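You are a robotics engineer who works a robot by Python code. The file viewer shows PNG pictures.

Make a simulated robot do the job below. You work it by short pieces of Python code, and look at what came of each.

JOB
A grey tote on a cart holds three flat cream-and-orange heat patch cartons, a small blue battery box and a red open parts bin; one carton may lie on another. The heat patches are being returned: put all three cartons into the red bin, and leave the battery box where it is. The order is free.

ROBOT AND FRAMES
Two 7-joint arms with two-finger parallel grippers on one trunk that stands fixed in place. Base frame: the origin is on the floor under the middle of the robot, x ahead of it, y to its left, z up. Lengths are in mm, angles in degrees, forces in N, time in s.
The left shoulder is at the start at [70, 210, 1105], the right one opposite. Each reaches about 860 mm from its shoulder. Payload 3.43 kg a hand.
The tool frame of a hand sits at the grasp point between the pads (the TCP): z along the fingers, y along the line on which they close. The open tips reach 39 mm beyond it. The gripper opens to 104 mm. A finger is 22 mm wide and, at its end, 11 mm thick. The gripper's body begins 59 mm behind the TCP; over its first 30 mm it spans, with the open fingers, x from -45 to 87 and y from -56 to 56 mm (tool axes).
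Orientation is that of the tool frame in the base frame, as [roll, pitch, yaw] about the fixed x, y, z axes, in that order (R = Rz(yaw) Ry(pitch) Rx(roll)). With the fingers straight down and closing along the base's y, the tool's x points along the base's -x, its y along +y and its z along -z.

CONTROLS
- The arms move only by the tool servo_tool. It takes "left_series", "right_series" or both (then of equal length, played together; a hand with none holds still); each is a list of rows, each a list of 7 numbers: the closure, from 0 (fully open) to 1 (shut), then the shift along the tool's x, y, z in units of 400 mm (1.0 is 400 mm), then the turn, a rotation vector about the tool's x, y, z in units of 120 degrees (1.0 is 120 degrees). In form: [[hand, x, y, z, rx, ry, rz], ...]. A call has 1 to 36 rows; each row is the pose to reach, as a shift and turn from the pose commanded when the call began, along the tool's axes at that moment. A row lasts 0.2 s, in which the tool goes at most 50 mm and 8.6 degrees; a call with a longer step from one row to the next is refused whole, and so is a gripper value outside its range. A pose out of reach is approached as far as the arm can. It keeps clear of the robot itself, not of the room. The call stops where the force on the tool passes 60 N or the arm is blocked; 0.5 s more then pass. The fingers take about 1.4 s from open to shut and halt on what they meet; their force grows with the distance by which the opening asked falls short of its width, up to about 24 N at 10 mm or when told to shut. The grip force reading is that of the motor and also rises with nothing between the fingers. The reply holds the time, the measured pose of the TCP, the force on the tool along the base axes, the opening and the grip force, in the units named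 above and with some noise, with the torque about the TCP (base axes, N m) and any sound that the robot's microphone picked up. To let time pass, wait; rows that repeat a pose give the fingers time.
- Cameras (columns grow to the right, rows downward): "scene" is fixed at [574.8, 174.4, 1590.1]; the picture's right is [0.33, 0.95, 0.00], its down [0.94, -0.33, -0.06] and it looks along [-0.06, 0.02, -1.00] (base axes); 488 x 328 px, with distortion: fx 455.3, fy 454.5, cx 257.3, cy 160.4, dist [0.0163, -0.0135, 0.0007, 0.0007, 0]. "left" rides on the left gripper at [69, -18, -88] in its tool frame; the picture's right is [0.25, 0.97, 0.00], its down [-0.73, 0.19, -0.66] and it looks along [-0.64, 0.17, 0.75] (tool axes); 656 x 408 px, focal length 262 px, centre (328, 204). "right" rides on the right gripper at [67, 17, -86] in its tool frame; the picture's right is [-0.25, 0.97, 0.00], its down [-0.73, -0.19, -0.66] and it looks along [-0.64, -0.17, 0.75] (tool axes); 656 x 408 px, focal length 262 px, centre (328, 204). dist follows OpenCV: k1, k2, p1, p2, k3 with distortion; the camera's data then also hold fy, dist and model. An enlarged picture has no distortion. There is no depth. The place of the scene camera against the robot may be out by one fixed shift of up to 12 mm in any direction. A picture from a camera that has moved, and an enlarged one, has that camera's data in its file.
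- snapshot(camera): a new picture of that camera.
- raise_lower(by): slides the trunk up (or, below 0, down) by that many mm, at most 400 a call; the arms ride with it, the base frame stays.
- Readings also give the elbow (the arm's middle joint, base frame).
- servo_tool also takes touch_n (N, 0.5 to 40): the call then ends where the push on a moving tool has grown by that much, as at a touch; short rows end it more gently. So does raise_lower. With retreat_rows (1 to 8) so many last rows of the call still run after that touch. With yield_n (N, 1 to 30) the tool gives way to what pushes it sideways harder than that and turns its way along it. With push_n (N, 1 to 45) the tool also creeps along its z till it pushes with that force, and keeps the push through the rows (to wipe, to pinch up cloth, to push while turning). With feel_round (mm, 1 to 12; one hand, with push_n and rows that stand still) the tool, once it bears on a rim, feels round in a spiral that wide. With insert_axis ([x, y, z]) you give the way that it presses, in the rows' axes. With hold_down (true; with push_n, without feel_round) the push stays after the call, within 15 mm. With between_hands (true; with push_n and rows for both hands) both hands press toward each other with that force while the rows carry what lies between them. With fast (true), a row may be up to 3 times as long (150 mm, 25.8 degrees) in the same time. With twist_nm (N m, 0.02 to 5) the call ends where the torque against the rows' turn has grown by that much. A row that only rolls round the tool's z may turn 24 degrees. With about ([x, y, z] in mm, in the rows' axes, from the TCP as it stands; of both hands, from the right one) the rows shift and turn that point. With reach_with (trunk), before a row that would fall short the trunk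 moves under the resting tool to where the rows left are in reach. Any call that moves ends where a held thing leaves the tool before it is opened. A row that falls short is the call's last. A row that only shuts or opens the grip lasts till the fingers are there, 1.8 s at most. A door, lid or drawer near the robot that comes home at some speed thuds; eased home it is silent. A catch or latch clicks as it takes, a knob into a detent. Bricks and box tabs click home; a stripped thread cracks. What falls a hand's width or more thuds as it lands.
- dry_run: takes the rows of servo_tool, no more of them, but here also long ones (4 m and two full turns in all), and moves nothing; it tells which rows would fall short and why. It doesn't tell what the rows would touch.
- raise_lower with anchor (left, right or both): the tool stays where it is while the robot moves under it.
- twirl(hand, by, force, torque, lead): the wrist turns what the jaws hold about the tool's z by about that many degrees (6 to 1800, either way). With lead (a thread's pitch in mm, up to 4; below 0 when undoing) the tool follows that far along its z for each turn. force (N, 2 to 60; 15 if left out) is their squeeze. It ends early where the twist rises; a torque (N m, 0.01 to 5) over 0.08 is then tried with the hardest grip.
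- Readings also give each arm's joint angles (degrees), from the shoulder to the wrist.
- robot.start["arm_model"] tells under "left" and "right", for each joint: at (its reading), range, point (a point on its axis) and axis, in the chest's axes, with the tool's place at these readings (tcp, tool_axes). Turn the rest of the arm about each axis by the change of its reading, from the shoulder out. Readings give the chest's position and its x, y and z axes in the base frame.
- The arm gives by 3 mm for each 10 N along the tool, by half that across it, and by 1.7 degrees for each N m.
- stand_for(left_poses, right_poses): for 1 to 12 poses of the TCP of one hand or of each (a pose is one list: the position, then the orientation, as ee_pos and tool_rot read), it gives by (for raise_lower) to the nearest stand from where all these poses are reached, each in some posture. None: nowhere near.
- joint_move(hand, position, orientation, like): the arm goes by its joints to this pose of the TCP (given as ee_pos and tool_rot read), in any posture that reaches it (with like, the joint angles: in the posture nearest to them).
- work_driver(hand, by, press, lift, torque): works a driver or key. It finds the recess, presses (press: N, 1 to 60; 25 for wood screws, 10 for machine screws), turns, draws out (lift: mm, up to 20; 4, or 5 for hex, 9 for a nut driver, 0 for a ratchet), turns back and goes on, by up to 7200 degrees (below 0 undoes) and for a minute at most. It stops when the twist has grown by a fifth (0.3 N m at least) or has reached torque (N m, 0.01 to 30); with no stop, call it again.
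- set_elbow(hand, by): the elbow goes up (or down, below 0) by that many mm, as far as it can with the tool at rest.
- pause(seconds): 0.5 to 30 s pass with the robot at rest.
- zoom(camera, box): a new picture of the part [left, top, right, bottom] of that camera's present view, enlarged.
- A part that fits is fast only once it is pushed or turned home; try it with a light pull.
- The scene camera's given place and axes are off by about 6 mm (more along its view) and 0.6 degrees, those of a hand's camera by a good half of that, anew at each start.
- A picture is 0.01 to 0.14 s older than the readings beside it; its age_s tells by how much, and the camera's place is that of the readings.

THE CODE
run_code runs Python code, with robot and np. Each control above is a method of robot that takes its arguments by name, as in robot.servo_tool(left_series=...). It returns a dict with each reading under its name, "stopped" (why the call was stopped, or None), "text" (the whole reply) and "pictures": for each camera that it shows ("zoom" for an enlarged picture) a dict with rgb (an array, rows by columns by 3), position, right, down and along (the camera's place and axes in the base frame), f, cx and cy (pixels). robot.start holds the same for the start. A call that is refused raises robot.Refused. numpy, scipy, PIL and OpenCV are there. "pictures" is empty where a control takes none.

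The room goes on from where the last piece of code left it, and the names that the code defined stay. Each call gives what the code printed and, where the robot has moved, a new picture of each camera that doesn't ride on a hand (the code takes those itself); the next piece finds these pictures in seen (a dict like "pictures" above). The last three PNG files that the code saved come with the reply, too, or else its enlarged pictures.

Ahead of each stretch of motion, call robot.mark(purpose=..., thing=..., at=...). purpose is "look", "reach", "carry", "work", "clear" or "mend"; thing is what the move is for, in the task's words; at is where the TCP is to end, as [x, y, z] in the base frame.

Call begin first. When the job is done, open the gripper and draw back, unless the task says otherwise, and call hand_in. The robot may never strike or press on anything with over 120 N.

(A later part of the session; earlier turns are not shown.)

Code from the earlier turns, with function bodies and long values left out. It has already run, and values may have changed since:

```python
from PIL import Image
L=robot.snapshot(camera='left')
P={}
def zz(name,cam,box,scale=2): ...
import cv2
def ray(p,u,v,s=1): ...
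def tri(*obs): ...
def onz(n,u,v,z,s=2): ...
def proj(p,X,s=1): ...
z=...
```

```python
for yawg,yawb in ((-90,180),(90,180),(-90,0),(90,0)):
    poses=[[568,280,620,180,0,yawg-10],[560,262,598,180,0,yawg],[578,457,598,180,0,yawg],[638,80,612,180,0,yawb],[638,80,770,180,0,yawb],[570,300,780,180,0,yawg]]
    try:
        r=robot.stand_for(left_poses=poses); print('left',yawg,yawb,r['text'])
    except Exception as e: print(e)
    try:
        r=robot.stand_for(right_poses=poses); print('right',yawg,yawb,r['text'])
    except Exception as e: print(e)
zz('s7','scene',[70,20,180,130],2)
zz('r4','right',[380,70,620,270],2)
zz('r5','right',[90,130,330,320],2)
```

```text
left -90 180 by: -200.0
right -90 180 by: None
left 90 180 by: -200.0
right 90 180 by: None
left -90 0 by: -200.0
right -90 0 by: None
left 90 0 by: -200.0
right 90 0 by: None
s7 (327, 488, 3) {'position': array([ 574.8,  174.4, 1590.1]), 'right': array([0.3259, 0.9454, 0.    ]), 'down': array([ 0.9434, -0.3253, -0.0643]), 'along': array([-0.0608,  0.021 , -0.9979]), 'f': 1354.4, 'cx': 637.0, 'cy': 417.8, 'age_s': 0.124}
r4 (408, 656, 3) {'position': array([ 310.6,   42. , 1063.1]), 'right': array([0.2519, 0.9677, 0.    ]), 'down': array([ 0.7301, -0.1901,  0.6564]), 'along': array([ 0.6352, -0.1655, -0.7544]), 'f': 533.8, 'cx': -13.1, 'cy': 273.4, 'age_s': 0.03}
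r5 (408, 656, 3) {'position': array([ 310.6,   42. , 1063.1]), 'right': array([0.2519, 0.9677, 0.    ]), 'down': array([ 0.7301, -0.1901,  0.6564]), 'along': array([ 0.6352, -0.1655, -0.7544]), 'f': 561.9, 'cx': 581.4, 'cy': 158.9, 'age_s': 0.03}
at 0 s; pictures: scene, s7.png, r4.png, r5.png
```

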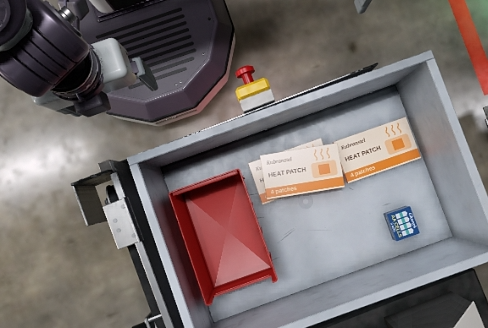

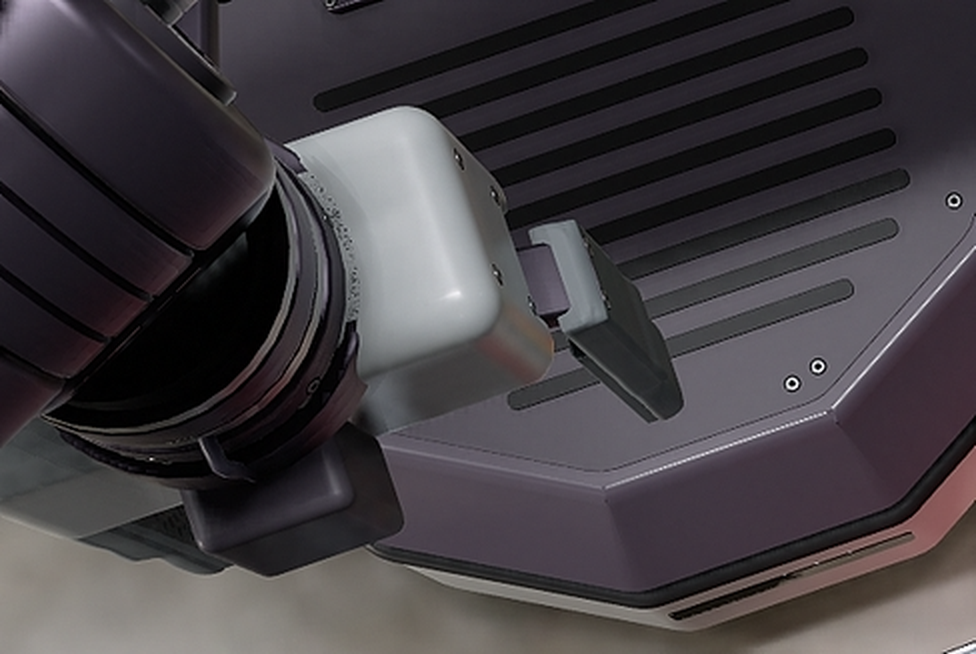

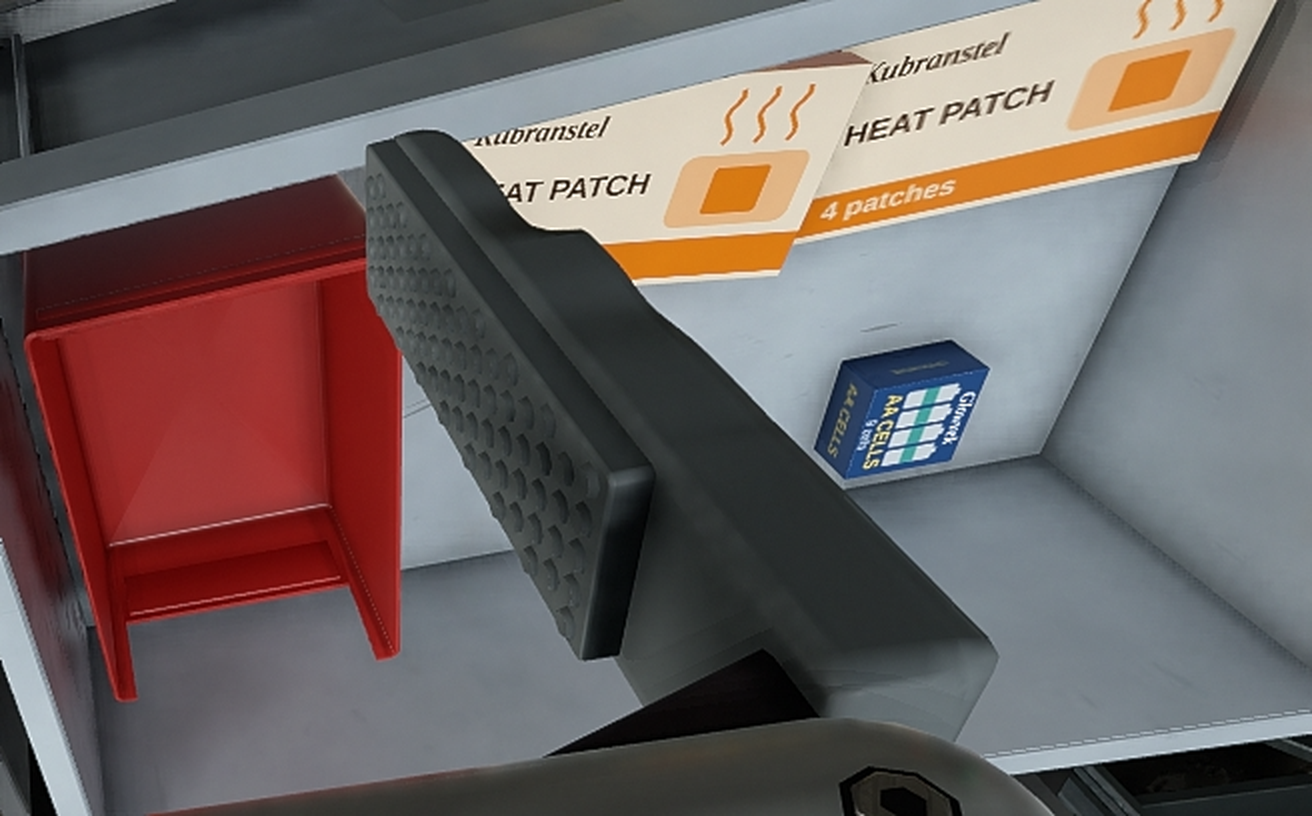

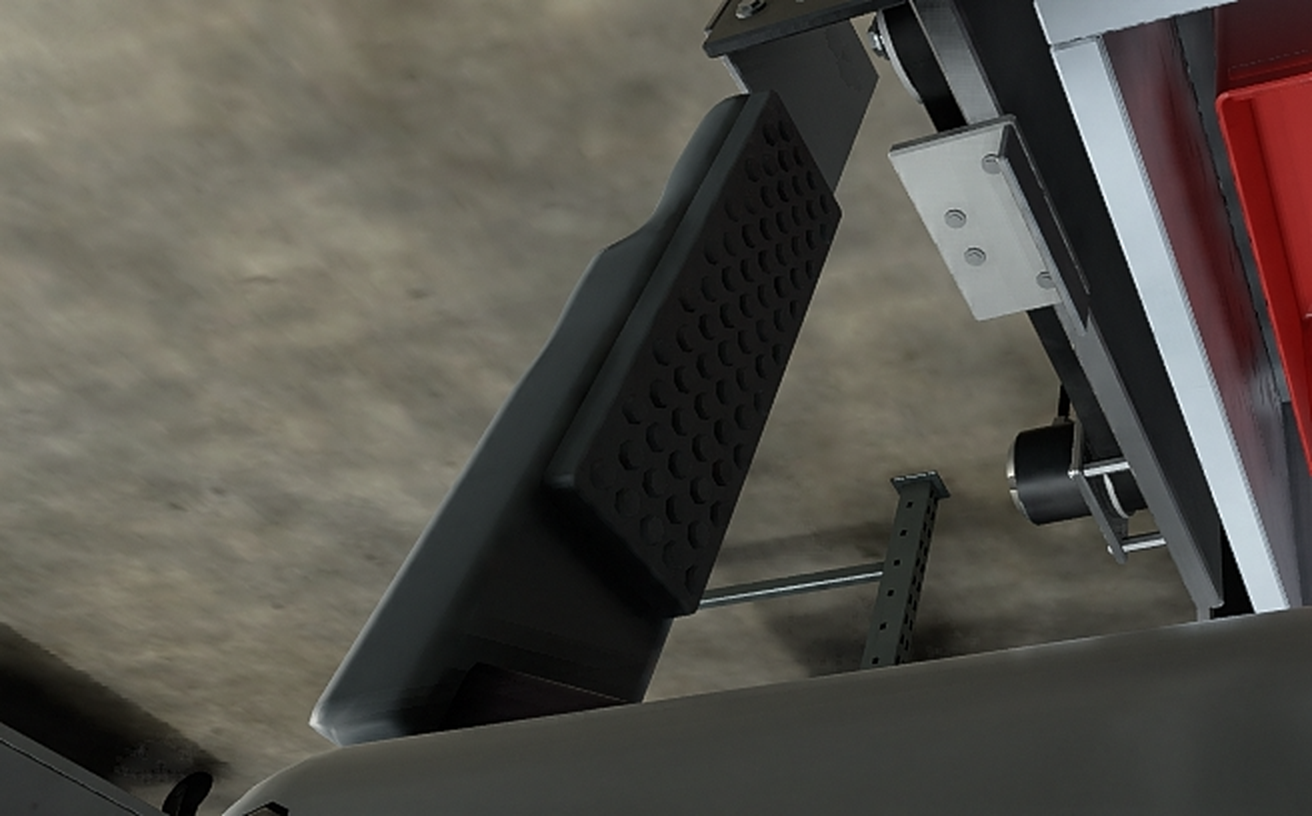

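```python
from scipy.spatial.transform import Rotation as Rot, Slerp
from scipy.optimize import least_squares
AM=robot.start['arm_model']['left']
def fk(q,chest,CA=np.eye(3)):
    Rm=np.eye(3);t=np.zeros(3);pts=[]
    for i in range(7):
        a=np.array(AM['axis'][i]);a/=np.linalg.norm(a);p=np.array(AM['point'][i])
        pts.append(Rm@p+t)
        Ri=Rot.from_rotvec(a*np.radians(q[i]-AM['at'][i])).as_matrix()
        t=Rm@(p-Ri@p)+t;Rm=Rm@Ri
    tcp=Rm@np.array(AM['tcp'])+t; T=Rm@np.array(AM['tool_axes']).T
    return chest+CA@tcp,CA@T,np.array([chest+CA@p for p in pts])
def RM(rpy): return Rot.from_euler('xyz',rpy,degrees=True).as_matrix()
rg=np.array(AM['range'])
def ik(pos,rpy,q0,chest):
    def f(q):
        p,T,_=fk(q,chest)
        return np.r_[p-pos,Rot.from_matrix(T@RM(rpy).T).as_rotvec()*300,(q-q0)*0.01]
    s=least_squares(f,np.clip(q0,rg[:,0]+1,rg[:,1]-1),bounds=(rg[:,0],rg[:,1]))
    return s.x,np.linalg.norm(s.fun[:6])
def sim(way,chest,q):
    for a,b in zip(way[:-1],way[1:]):
        a=np.array(a,float);b=np.array(b,float)
        for s in np.linspace(0,1,6)[1:]:
            w=a+(b-a)*s
            q,e=ik(w[:3],[180,0,w[3]],q,chest)
        pts=fk(q,chest)[2]
        print(b,q.round(0),round(e,1),'elbow',pts[3].round(0),'j5',pts[4].round(0))
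    return q
ch=np.array(robot.start['chest position']);q0=np.array(AM['at'])
q1=sim([[357,476,939,180],[568,280,939,80]],ch,q0)
for dz in (-200,-250):
  for yb in (180,0):
    print(dz,yb)
    sim([[568,280,939+dz,80],[568,280,620,80],[568,280,760,80],[638,80,760,yb],[638,80,612,yb],[638,80,760,yb],[578,440,740,90],[578,440,598,90]],ch+[0,0,dz],q1)
```

```text
[568. 280. 939.  80.] [-65. 147.  64.  79. -82.  23.  33.] 0.0 elbow [ 359.  380. 1225.] j5 [ 548.  259. 1208.]
-200 180
[568. 280. 620.  80.] [-66. 147.  41.  90. -52.  19.  46.] 21.8 elbow [ 361.  387. 1011.] j5 [525. 281. 899.]
[568. 280. 760.  80.] [-63. 147.  64.  79. -84.  24.  32.] 2.8 elbow [ 355.  380. 1036.] j5 [ 544.  259. 1028.]
[638.  80. 760. 180.] [-66. 147.  74.  95. -68.  17. 155.] 132.4 elbow [ 360.  379. 1026.] j5 [ 502.  205. 1020.]
[638.  80. 612. 180.] [-66. 147.  52. 101. -46.  11. 159.] 158.2 elbow [ 361.  383. 1016.] j5 [497. 228. 926.]
[638.  80. 760. 180.] [-66. 147.  74.  95. -68.  17. 155.] 132.4 elbow [ 360.  379. 1026.] j5 [ 502.  205. 1020.]
[578. 440. 740.  90.] [-62. 143.  43.  57. -78.  34.  15.] 0.0 elbow [ 343.  406. 1025.] j5 [ 567.  399. 1002.]
[578. 440. 598.  90.] [-66. 147.  13.  73. -30.  35.  46.] 10.8 elbow [ 357.  398. 1002.] j5 [535. 410. 865.]
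-200 0
[568. 280. 620.  80.] [-66. 147.  41.  90. -52.  19.  46.] 21.8 elbow [ 361.  387. 1011.] j5 [525. 281. 899.]
[568. 280. 760.  80.] [-63. 147.  64.  79. -84.  24.  32.] 2.8 elbow [ 355.  380. 1036.] j5 [ 544.  259. 1028.]
[638.  80. 760.   0.] [-66. 147.  74.  95. -68.  17. -25.] 132.3 elbow [ 360.  379. 1026.] j5 [ 502.  205. 1020.]
[638.  80. 612.   0.] [-66. 147.  52. 101. -46.  11. -21.] 158.1 elbow [ 361.  383. 1016.] j5 [497. 228. 926.]
[638.  80. 760.   0.] [-66. 147.  74.  95. -68.  17. -25.] 132.3 elbow [ 360.  379. 1026.] j5 [ 502.  205. 1020.]
[578. 440. 740.  90.] [-66. 142.  52.  53. -84.  29.  11.] 0.0 elbow [ 346.  409. 1012.] j5 [ 571.  404. 1006.]
[578. 440. 598.  90.] [-66. 147.  13.  73. -30.  35.  46.] 10.8 elbow [ 357.  398. 1002.] j5 [535. 410. 865.]
-250 180
[568. 280. 620.  80.] [-66. 147.  50.  86. -65.  22.  41.] 6.6 elbow [361. 384. 965.] j5 [539. 267. 891.]
[568. 280. 760.  80.] [-56. 147.  61.  80. -84.  29.  32.] 14.6 elbow [ 336.  381. 1019.] j5 [ 527.  261. 1021.]
[638.  80. 760. 180.] [-66. 147.  81.  92. -76.  18. 153.] 134.7 elbow [359. 378. 980.] j5 [ 499.  204. 1005.]
[638.  80. 612. 180.] [-66. 147.  59.  99. -53.  14. 158.] 144.0 elbow [361. 381. 969.] j5 [501. 217. 905.]
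[638.  80. 760. 180.] [-66. 147.  81.  92. -76.  18. 153.] 134.7 elbow [359. 378. 980.] j5 [ 499.  204. 1005.]
[578. 440. 740.  90.] [-59. 147.  41.  51. -84.  39.   8.] 0.4 elbow [345. 387. 997.] j5 [571. 393. 998.]
[578. 440. 598.  90.] [-66. 144.  29.  66. -53.  35.  32.] 0.0 elbow [350. 408. 952.] j5 [555. 403. 859.]
-250 0
[568. 280. 620.  80.] [-66. 147.  50.  86. -65.  22.  41.] 6.6 elbow [361. 384. 965.] j5 [539. 267. 891.]
[568. 280. 760.  80.] [-56. 147.  61.  80. -84.  29.  32.] 14.6 elbow [ 336.  381. 1019.] j5 [ 527.  261. 1021.]
[638.  80. 760.   0.] [-66. 147.  81.  92. -76.  18. -27.] 134.6 elbow [359. 378. 980.] j5 [ 499.  204. 1005.]
[638.  80. 612.   0.] [-66. 147.  59.  99. -53.  14. -22.] 143.9 elbow [361. 382. 969.] j5 [501. 217. 905.]
[638.  80. 760.   0.] [-66. 147.  81.  92. -76.  18. -27.] 134.6 elbow [359. 378. 980.] j5 [ 499.  204. 1005.]
[578. 440. 740.  90.] [-59. 147.  41.  51. -84.  39.   8.] 0.4 elbow [345. 387. 997.] j5 [571. 393. 998.]
[578. 440. 598.  90.] [-66. 144.  29.  66. -53.  35.  32.] 0.0 elbow [350. 408. 952.] j5 [555. 403. 859.]
at 0 s; pictures: none, as the robot has not moved
```

```python
def rows_from(p0,R0,poses):
    rows=[]
    for g,p,Rm in poses:
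        d=R0.T@(np.array(p,float)-p0)/400
        rv=np.degrees(Rot.from_matrix(R0.T@Rm).as_rotvec())/120
        rows.append([float(g)]+[float(x) for x in d]+[float(x) for x in rv])
    return rows
def D(yaw): return RM([180,0,yaw])
p0=np.array(robot.start['left_ee_pos']);R0=RM(robot.start['left_tool_rot'])
for yb in (180,0):
    way=[(568,280,939,80),(568,280,820,80),(568,280,960,80),(638,80,960,yb),(638,80,812,yb)]
    r=robot.dry_run(left_series=rows_from(p0,R0,[(0,w[:3],D(w[3])) for w in way]))
    print(r['text'])
rng=np.random.default_rng(0)
for dz in (-200,-250):
  for tgt in ([638,80,612,0],[568,280,620,80]):
    sols=[]
    for k in range(25):
        qq=rng.uniform(rg[:,0],rg[:,1]);q,e=ik(np.array(tgt[:3],float),[180,0,tgt[3]],qq,ch+[0,0,dz])
        if e<1: sols.append((np.min(np.minimum(q-rg[:,0],rg[:,1]-q)),q))
    sols.sort(key=lambda s:-s[0])
    print(dz,tgt)
    for m,q in sols[:5]: print('  ',round(m),q.round(0),fk(q,ch+[0,0,dz])[2][3:5].round(0).tolist())
```

```text
left hand would fall short: row 2, 3, 4, 5 (row 2: joint 1, 2 at its end (1 is at the shoulder); short by 69.0 mm and 0.0 degrees; another posture of the arm reaches the last pose; with reach_with the robot looks for a place from which the rows are in reach)
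left hand would fall short: row 2, 3, 4, 5 (row 2: joint 1, 2 at its end (1 is at the shoulder); short by 69.0 mm and 0.0 degrees; another posture of the arm reaches the last pose; with reach_with the robot looks for a place from which the rows are in reach)
-200 [638, 80, 612, 0]
   11 [ 101.   -3. -136.   50.  -58.   37.  -30.] [[421.0, 172.0, 950.0], [599.0, 57.0, 872.0]]
   5 [ 103.   -4. -142.   54.  -49.   40.  -23.] [[419.0, 170.0, 962.0], [593.0, 61.0, 870.0]]
   1 [  91.   -4. -107.   28.  -83.   15.  -56.] [[422.0, 155.0, 904.0], [627.0, 63.0, 885.0]]
   0 [  90.   -5. -104.   26.  -84.   13.  -59.] [[421.0, 151.0, 901.0], [629.0, 65.0, 885.0]]
   0 [103. -22. 147.  53.  51.  39.  51.] [[402.0, 94.0, 960.0], [608.0, 117.0, 870.0]]
-200 [568, 280, 620, 80]
   9 [ 100.   35. -113.   79.  -75.   11.   34.] [[375.0, 390.0, 946.0], [558.0, 270.0, 894.0]]
   4 [  96.   36. -105.   77.  -80.    7.   32.] [[375.0, 393.0, 930.0], [562.0, 273.0, 895.0]]
   0 [ 93.  36. -98.  76. -84.   4.  30.] [[375.0, 395.0, 916.0], [565.0, 276.0, 895.0]]
   0 [ 114.   26. -147.   86.  -45.   25.   49.] [[378.0, 350.0, 1017.0], [541.0, 263.0, 888.0]]
   0 [114.  -8. 147.  87.  38.  27.  92.] [[402.0, 174.0, 1030.0], [534.0, 287.0, 887.0]]
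-250 [638, 80, 612, 0]
   12 [ 106.   -3. -135.   52.  -60.   40.  -31.] [[415.0, 173.0, 934.0], [596.0, 55.0, 869.0]]
   9 [ 107.   -3. -138.   54.  -57.   42.  -28.] [[414.0, 173.0, 939.0], [594.0, 57.0, 868.0]]
   0 [  98.   -3. -112.   34.  -84.   23.  -53.] [[421.0, 162.0, 892.0], [620.0, 57.0, 881.0]]
   0 [104. -23. 133.  46.  71.  35.  66.] [[401.0, 93.0, 917.0], [620.0, 119.0, 874.0]]
   0 [109. -22. 147.  54.  56.  42.  53.] [[396.0, 94.0, 940.0], [608.0, 120.0, 868.0]]
-250 [568, 280, 620, 80]
   18 [ 113.   32. -128.   83.  -66.   22.   40.] [[367.0, 377.0, 961.0], [546.0, 261.0, 890.0]]
   8 [118. -12. 139.  87.  48.  29.  96.] [[391.0, 157.0, 1000.0], [532.0, 290.0, 886.0]]
   7 [ 118.   28. -140.   86.  -55.   27.   45.] [[365.0, 361.0, 986.0], [540.0, 260.0, 887.0]]
   2 [ 103.   35. -108.   79.  -82.   13.   33.] [[370.0, 392.0, 918.0], [557.0, 268.0, 893.0]]
   0 [121.  -9. 147.  88.  39.  32.  91.] [[386.0, 173.0, 1015.0], [529.0, 288.0, 884.0]]
at 0 s; pictures: scene
```

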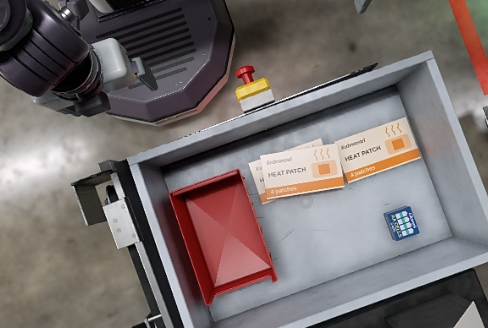

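```python
from scipy.optimize import minimize
def best(pos,yaw,chest,q0):
    pos=np.array(pos,float)
    def con(x):
        p,T,_=fk(x[:7],chest)
        return np.r_[(p-pos)/10,Rot.from_matrix(T@D(yaw).T).as_rotvec()*30]
    q,e=ik(pos,[180,0,yaw],np.array(q0,float),chest)
    s=minimize(lambda x:-x[7],np.r_[q,0],constraints=[{'type':'eq','fun':con},{'type':'ineq','fun':lambda x:np.r_[x[:7]-rg[:,0]-x[7],rg[:,1]-x[:7]-x[7]]}],method='SLSQP',options={'maxiter':60})
    return s.x[:7],s.x[7],np.linalg.norm(con(s.x))
for dz in (-150,-200,-250):
    print(dz)
    for w in ([568,280,740,80],[560,260,598,90],[578,440,598,90],[578,440,745,90],[630,80,745,0],[630,80,611,0]):
        q,m,e=best(w[:3],w[3],ch+[0,0,dz],[110,20,-125,70,-60,20,w[3]-45])
        print('  ',w,q.round(0),round(m),round(e,2),fk(q,ch+[0,0,dz])[2][3].round(0))
print('cup',tri(('s3',945,365,2),('L0',453,139,1)))
zz('lf1','left',[130,80,300,250],2)
zz('lf2','left',[390,130,560,300],2)
```

```text
-150
   [568, 280, 740, 80] [ 116.   31. -130.   84.  -67.   25.   40.] 17 0.0 [ 362.  374. 1076.]
   [560, 260, 598, 90] [  96.   31. -124.   80.  -61.   10.   51.] 23 0.0 [388. 370. 974.]
   [578, 440, 598, 90] [  93.   39. -126.   54.  -63.   21.   19.] 21 0.0 [360. 417. 953.]
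   [578, 440, 745, 90] [ 113.   39. -135.   60.  -72.   31.   19.] 12 0.0 [ 345.  416. 1052.]
   [630, 80, 745, 0] [ 109.   -1. -130.   54.  -67.   39.  -34.] 17 0.0 [ 411.  181. 1053.]
   [630, 80, 611, 0] [  92.   -2. -127.   45.  -64.   27.  -37.] 20 0.0 [425. 175. 953.]
-200
   [568, 280, 740, 80] [ 122.   30. -132.   83.  -69.   30.   38.] 15 0.0 [ 351.  366. 1059.]
   [560, 260, 598, 90] [ 103.   31. -126.   84.  -63.   14.   53.] 21 0.0 [382. 373. 963.]
   [578, 440, 598, 90] [ 100.   40. -129.   58.  -66.   23.   20.] 18 0.0 [354. 422. 939.]
   [578, 440, 745, 90] [ 119.   36. -139.   58.  -76.   36.   16.] 8 0.0 [ 342.  403. 1031.]
   [630, 80, 745, 0] [ 114.   -3. -132.   52.  -69.   45.  -36.] 15 0.0 [ 401.  171. 1031.]
   [630, 80, 611, 0] [  99.   -1. -128.   51.  -65.   30.  -34.] 19 0.0 [423. 183. 943.]
-250
   [568, 280, 740, 80] [ 128.   27. -134.   80.  -71.   37.   36.] 13 0.0 [ 340.  353. 1039.]
   [560, 260, 598, 90] [ 110.   31. -127.   86.  -64.   19.   54.] 20 0.0 [373. 373. 950.]
   [578, 440, 598, 90] [ 107.   40. -132.   60.  -69.   27.   20.] 15 0.0 [349. 421. 923.]
   [578, 440, 745, 90] [ 123.   32. -144.   52.  -81.   43.   10.] 3 0.0 [ 344.  382. 1005.]
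   [630, 80, 745, 0] [ 118.   -6. -137.   46.  -74.   54.  -42.] 10 0.0 [ 390.  151. 1000.]
   [630, 80, 611, 0] [ 105.   -0. -129.   54.  -66.   35.  -33.] 18 0.0 [417. 184. 930.]
cup (array([ 604.7, 1009.3,  149.4]), [1.9, 1.9])
lf1 (408, 656, 3) {'position': array([ 288.8,  458.4, 1026.4]), 'right': array([-2.525e-01,  9.676e-01, -4.000e-04]), 'down': array([0.7315, 0.1912, 0.6545]), 'along': array([ 0.6334,  0.1649, -0.7561]), 'f': 628.0, 'cx': 599.2, 'cy': 297.6, 'age_s': 0.028}
lf2 (408, 656, 3) {'position': array([ 288.8,  458.4, 1026.4]), 'right': array([-2.525e-01,  9.676e-01, -4.000e-04]), 'down': array([0.7315, 0.1912, 0.6545]), 'along': array([ 0.6334,  0.1649, -0.7561]), 'f': 628.0, 'cx': -24.8, 'cy': 177.6, 'age_s': 0.028}
at 0 s; pictures: lf1.png, lf2.png
```

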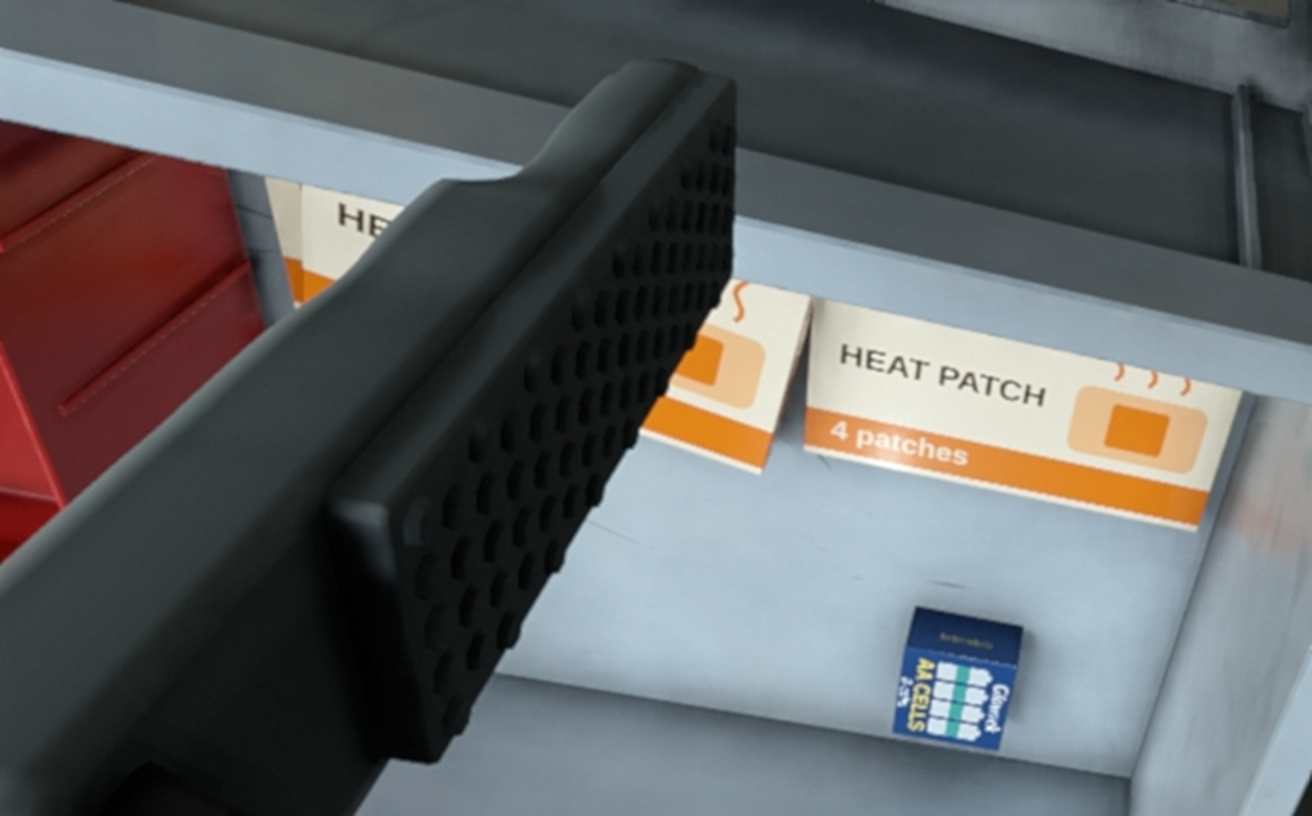

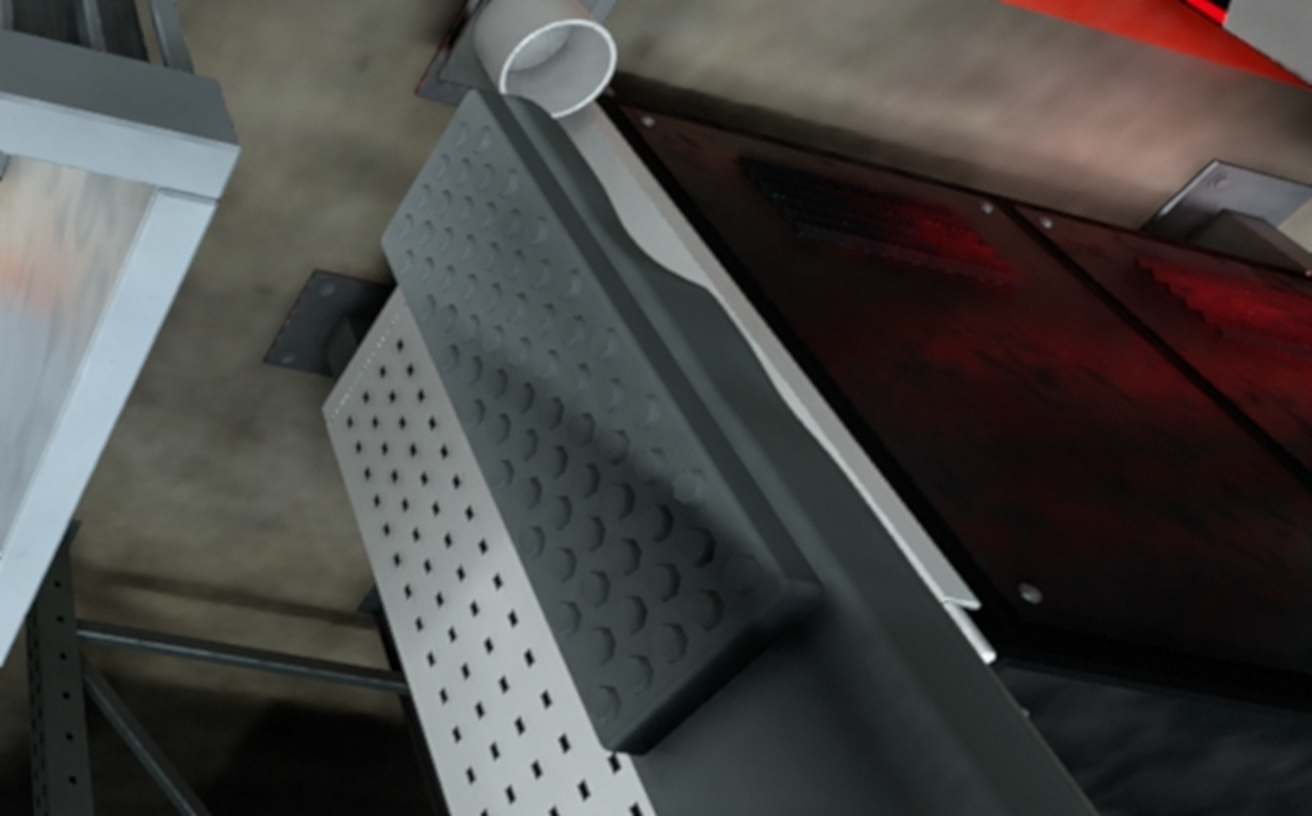

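```python
pL=np.array(L['left_ee_pos']) if 'left_ee_pos' in L else p0
RL=RM(L['left_tool_rot']) if 'left_tool_rot' in L else R0
c=P['L0']
cam_t=RL.T@(c['position']-pL); cam_R=RL.T@np.array([c['right'],c['down'],c['along']]).T
print(cam_t,cam_R.T)
obs=[('lf1',736,82,1,-1,0),('lf1',733,275,-1,-1,0),('lf1',386,507,1,-1,1),('lf1',437,763,-1,-1,1),
     ('lf2',474,90,1,1,0),('lf2',381,243,-1,1,0),('lf2',787,582,1,1,1),('lf2',609,750,-1,1,1)]
for n,u,v,sx,sy,k in obs:
    o,d=ray(P[n],u,v,2);o=RL.T@(o-pL);d=RL.T@d
    print(n,sx,sy,k,(o+d*(sy*52-o[1])/d[1]).round(1))
def fpad(x,full=False):
    t=cam_t+x[:3];Rc=Rot.from_rotvec(np.radians(x[3:6])).as_matrix()@cam_R
    res=[]
    for n,u,v,sx,sy,k in obs:
        X=np.array([sx*x[6+k],sy*x[10],x[8+k]]);r=Rc.T@(X-t);p=P[n]
        res+=[((p['cx']+p['f']*r[0]/r[2]+.5)*2-.5-u)/4,((p['cy']+p['f']*r[1]/r[2]+.5)*2-.5-v)/4]
    return np.r_[res,x[:3]/2.5,x[3:6]/0.35,(x[8]-38.5)/1,(x[10]-52.5)/0.7]
s=least_squares(fpad,[0,0,0,0,0,0,11,11,39,-10,52]);print(s.x.round(2),s.fun.round(1))
xpad=s.x
qt,m,e=best([568,280,939],80,ch,[116,31,-130,84,-67,25,40]);print(qt,m,e)
for s_ in np.linspace(0,1,9):
    p,T,pts=fk(q0+(qt-q0)*s_,ch);print(p.round(0),T[:,2].round(2),pts[3].round(0))
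```

```text
[ 67.95191484 -17.35178514 -86.95138195] [[ 2.52498917e-01  9.67599994e-01 -8.48086204e-04]
 [-7.30356568e-01  1.90055165e-01 -6.56108419e-01]
 [-6.34718678e-01  1.66217460e-01  7.54704403e-01]]
lf1 1 -1 0 [ 12.5 -52.   45.3]
lf1 -1 -1 0 [ -9.9 -52.   45.6]
lf1 1 -1 1 [ 13.3 -52.  -28.3]
lf1 -1 -1 1 [ -9.6 -52.  -28.4]
lf2 1 1 0 [18.8 52.  30.1]
lf2 -1 1 0 [-1.7 52.  30.4]
lf2 1 1 1 [ 18.8  52.  -34.7]
lf2 -1 1 1 [ -1.3  52.  -35.1]
[-5.440e+00 -2.780e+00  7.600e-01  1.800e-01  1.100e-01 -4.000e-02
  1.061e+01  1.081e+01  3.838e+01 -3.073e+01  5.306e+01] [ 0.2 -0.2 -0.1  0.4 -0.1  0.4  0.  -0.1 -0.1  0.   0.5 -0.4  0.3  0.1
 -0.8 -0.2 -2.2 -1.1  0.3  0.5  0.3 -0.1 -0.1  0.8]
[ 121.8579173    29.73712219 -131.90022659   82.79837253  -68.90022659
   30.29528584   38.49878656] 15.099773407869144 3.919332227492325e-12
[354. 474. 942.] [ 0.  0. -1.] [ 132.  516. 1277.]
[334. 490. 902.] [ 0.06 -0.19 -0.98] [  87.  549. 1216.]
[339. 465. 852.] [ 0.1  -0.38 -0.92] [  82.  564. 1144.]
[366. 410. 811.] [ 0.08 -0.54 -0.84] [ 115.  563. 1083.]
[404. 343. 793.] [-0.   -0.62 -0.78] [ 176.  546. 1050.]
[443. 284. 796.] [-0.1  -0.61 -0.78] [ 247.  515. 1054.]
[481. 249. 817.] [-0.16 -0.49 -0.85] [ 311.  473. 1097.]
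[523. 248. 860.] [-0.13 -0.28 -0.95] [ 349.  422. 1170.]
[568. 280. 939.] [-0.  0. -1.] [ 351.  366. 1258.]
at 0 s; pictures: none, as the robot has not moved
```

```python
robot.mark(purpose='reach',thing='top heat patch carton',at=[568,280,622])
try:
    r=robot.joint_move(hand='left',position=[568,278,930],orientation=[180,0,80],like=[float(x) for x in qt])
    print(r['text'])
except robot.Refused as e: print('refused',e)
```

```text
time_s: 5.6
left_ee_pos: [567.4, 278.1, 930.4]
left_tool_rot: [180.0, 0.0, 79.9]
left_force: [0.1, 0.5, -0.1]
left_ft_torque: [-0.01, -0.04, 0.01]
left_width: 104.1
left_gripper_force: 0.1
left_joint angles: [119.9, 31.5, -127.1, 84.1, -72.2, 26.8, 38.4]
left_elbow: [351.5, 374.9, 1244.2]
right_ee_pos: [376.3, 25.0, 976.5]
right_tool_rot: [-179.9, -0.1, 179.9]
right_force: [0.5, -0.2, 0.0]
right_ft_torque: [-0.02, -0.02, 0.02]
right_width: 104.1
right_gripper_force: 0.1
right_joint angles: [131.1, 3.1, -107.2, 117.0, -57.6, 29.9, -153.7]
right_elbow: [340.7, -200.1, 1330.9]
trunk travel left (down, up): [-600.0, 340.0]
chest position: [4.6, 0.6, 1104.0]
chest axes: [[1.0, 0.0, -0.004], [0.0, 1.0, -0.0012], [0.004, 0.0012, 1.0]]
at 6 s; pictures: scene
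```

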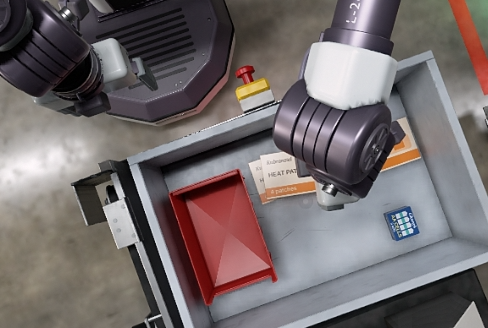

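```python
ST={}
def snap(name,scale=2,save=True):
    s=robot.snapshot(camera='left');p=s['pictures']['left'];P[name]=p
    p['tp']=np.array(last['left_ee_pos']);p['tR']=RM(last['left_tool_rot'])
    if save:
        im=Image.fromarray(p['rgb']);im.resize((im.width*scale,im.height*scale),Image.LANCZOS).save(name+'.png')
    return p
def show(r):
    print({k:r[k] for k in ('stopped','time_s','left_ee_pos','left_tool_rot','left_force','left_ft_torque','left_width','left_gripper_force','left_joint angles','left_elbow','right_ee_pos')})
    for l in r['text'].split('\n'):
        if not l.startswith(('left_','right_','time_s','trunk','chest')): print(l)
last=r
snap('A1')
last=robot.raise_lower(by=-180);show(last)
snap('A2')
```

```text
{'stopped': None, 'time_s': 8.4, 'left_ee_pos': [568.2, 276.0, 749.7], 'left_tool_rot': [180.0, 0.1, 79.9], 'left_force': [-0.5, -0.4, 0.4], 'left_ft_torque': [-0.02, -0.02, 0.0], 'left_width': 104.1, 'left_gripper_force': 0.1, 'left_joint angles': [120.4, 31.2, -128.5, 84.2, -70.9, 27.4, 38.9], 'left_elbow': [352.7, 372.3, 1068.4], 'right_ee_pos': [376.1, 24.3, 796.8]}
at 8 s; pictures: scene, A1.png, A2.png
```

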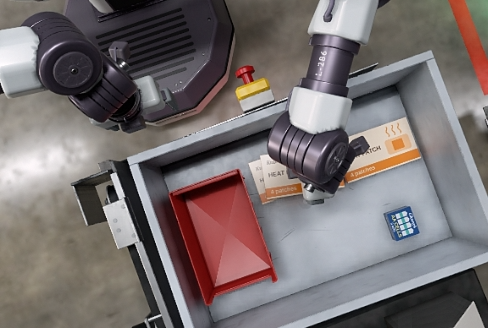

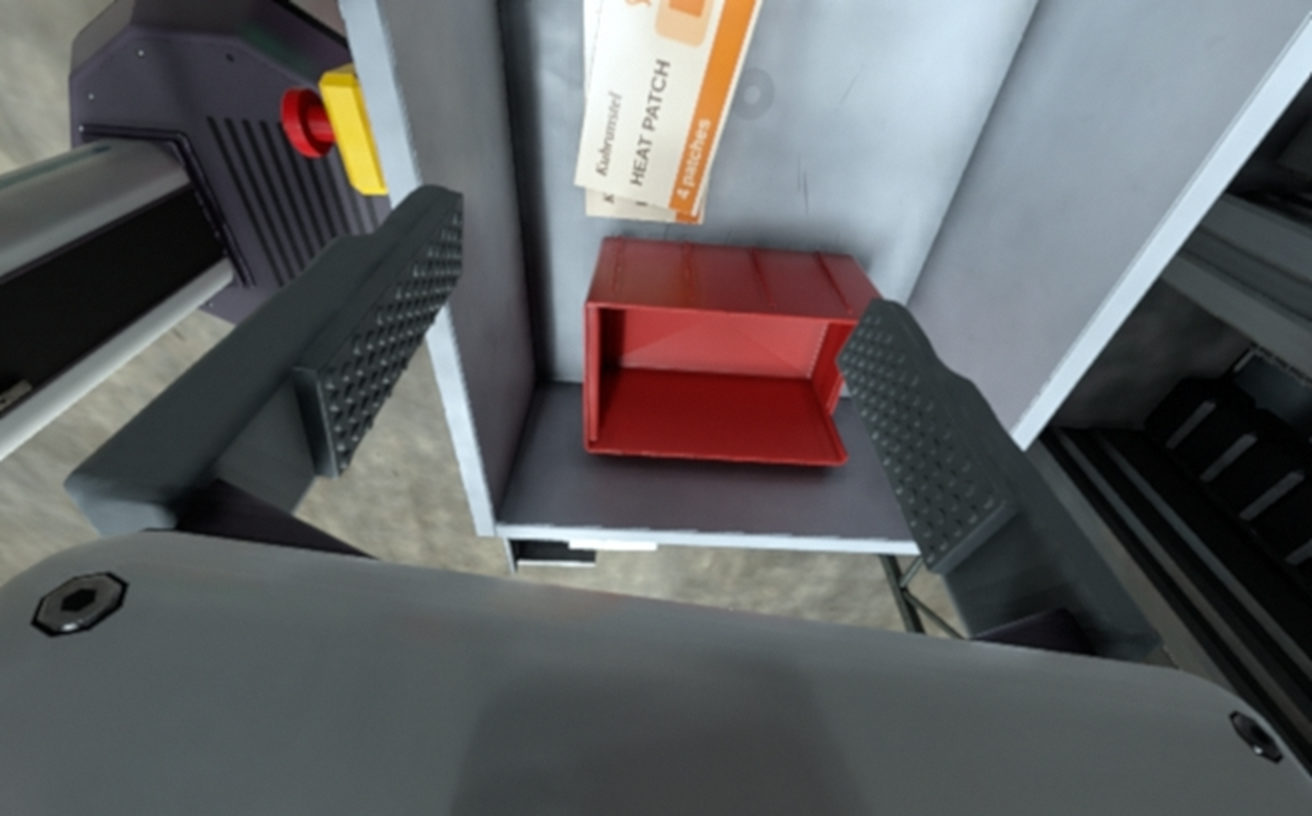

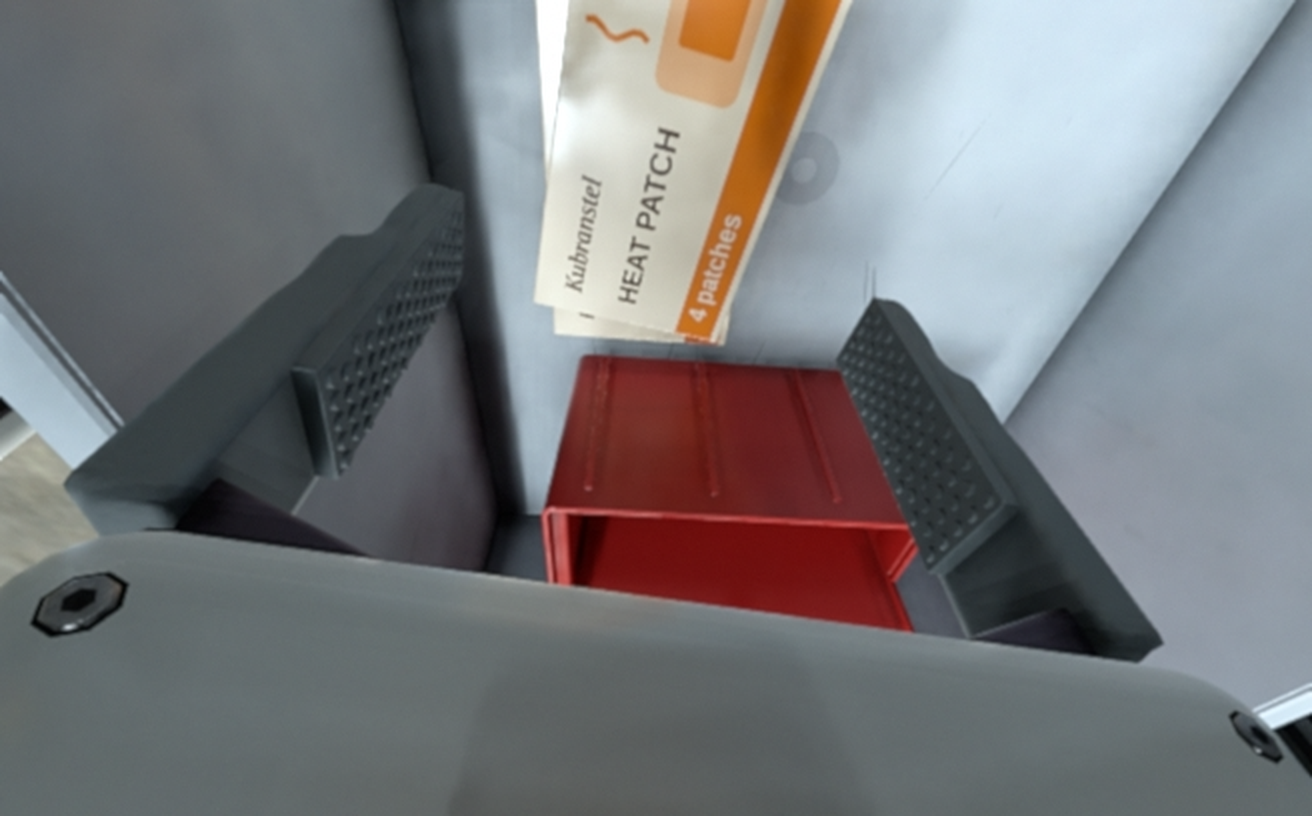

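```python
def zl(name,box):
    z=zz(name,'left',box,2);z['tp']=np.array(last['left_ee_pos']);z['tR']=RM(last['left_tool_rot'])
zl('A2a',[250,100,410,200])
zl('A2b',[255,0,435,112])
zl('A2c',[255,165,475,302])
```

```text
A2a (408, 656, 3) {'position': array([561.6, 348.5, 837.8]), 'right': array([0.997 , 0.0784, 0.0027]), 'down': array([ 0.0572, -0.7508,  0.658 ]), 'along': array([ 0.0537, -0.6558, -0.753 ]), 'f': 1067.6, 'cx': 319.8, 'cy': 424.3, 'age_s': 0.018}
A2b (408, 656, 3) {'position': array([561.6, 348.5, 837.8]), 'right': array([0.997 , 0.0784, 0.0027]), 'down': array([ 0.0572, -0.7508,  0.658 ]), 'along': array([ 0.0537, -0.6558, -0.753 ]), 'f': 953.2, 'cx': 266.1, 'cy': 743.1, 'age_s': 0.018}
A2c (408, 656, 3) {'position': array([561.6, 348.5, 837.8]), 'right': array([0.997 , 0.0784, 0.0027]), 'down': array([ 0.0572, -0.7508,  0.658 ]), 'along': array([ 0.0537, -0.6558, -0.753 ]), 'f': 779.3, 'cx': 217.8, 'cy': 116.1, 'age_s': 0.018}
at 8 s; pictures: A2a.png, A2b.png, A2c.png
```

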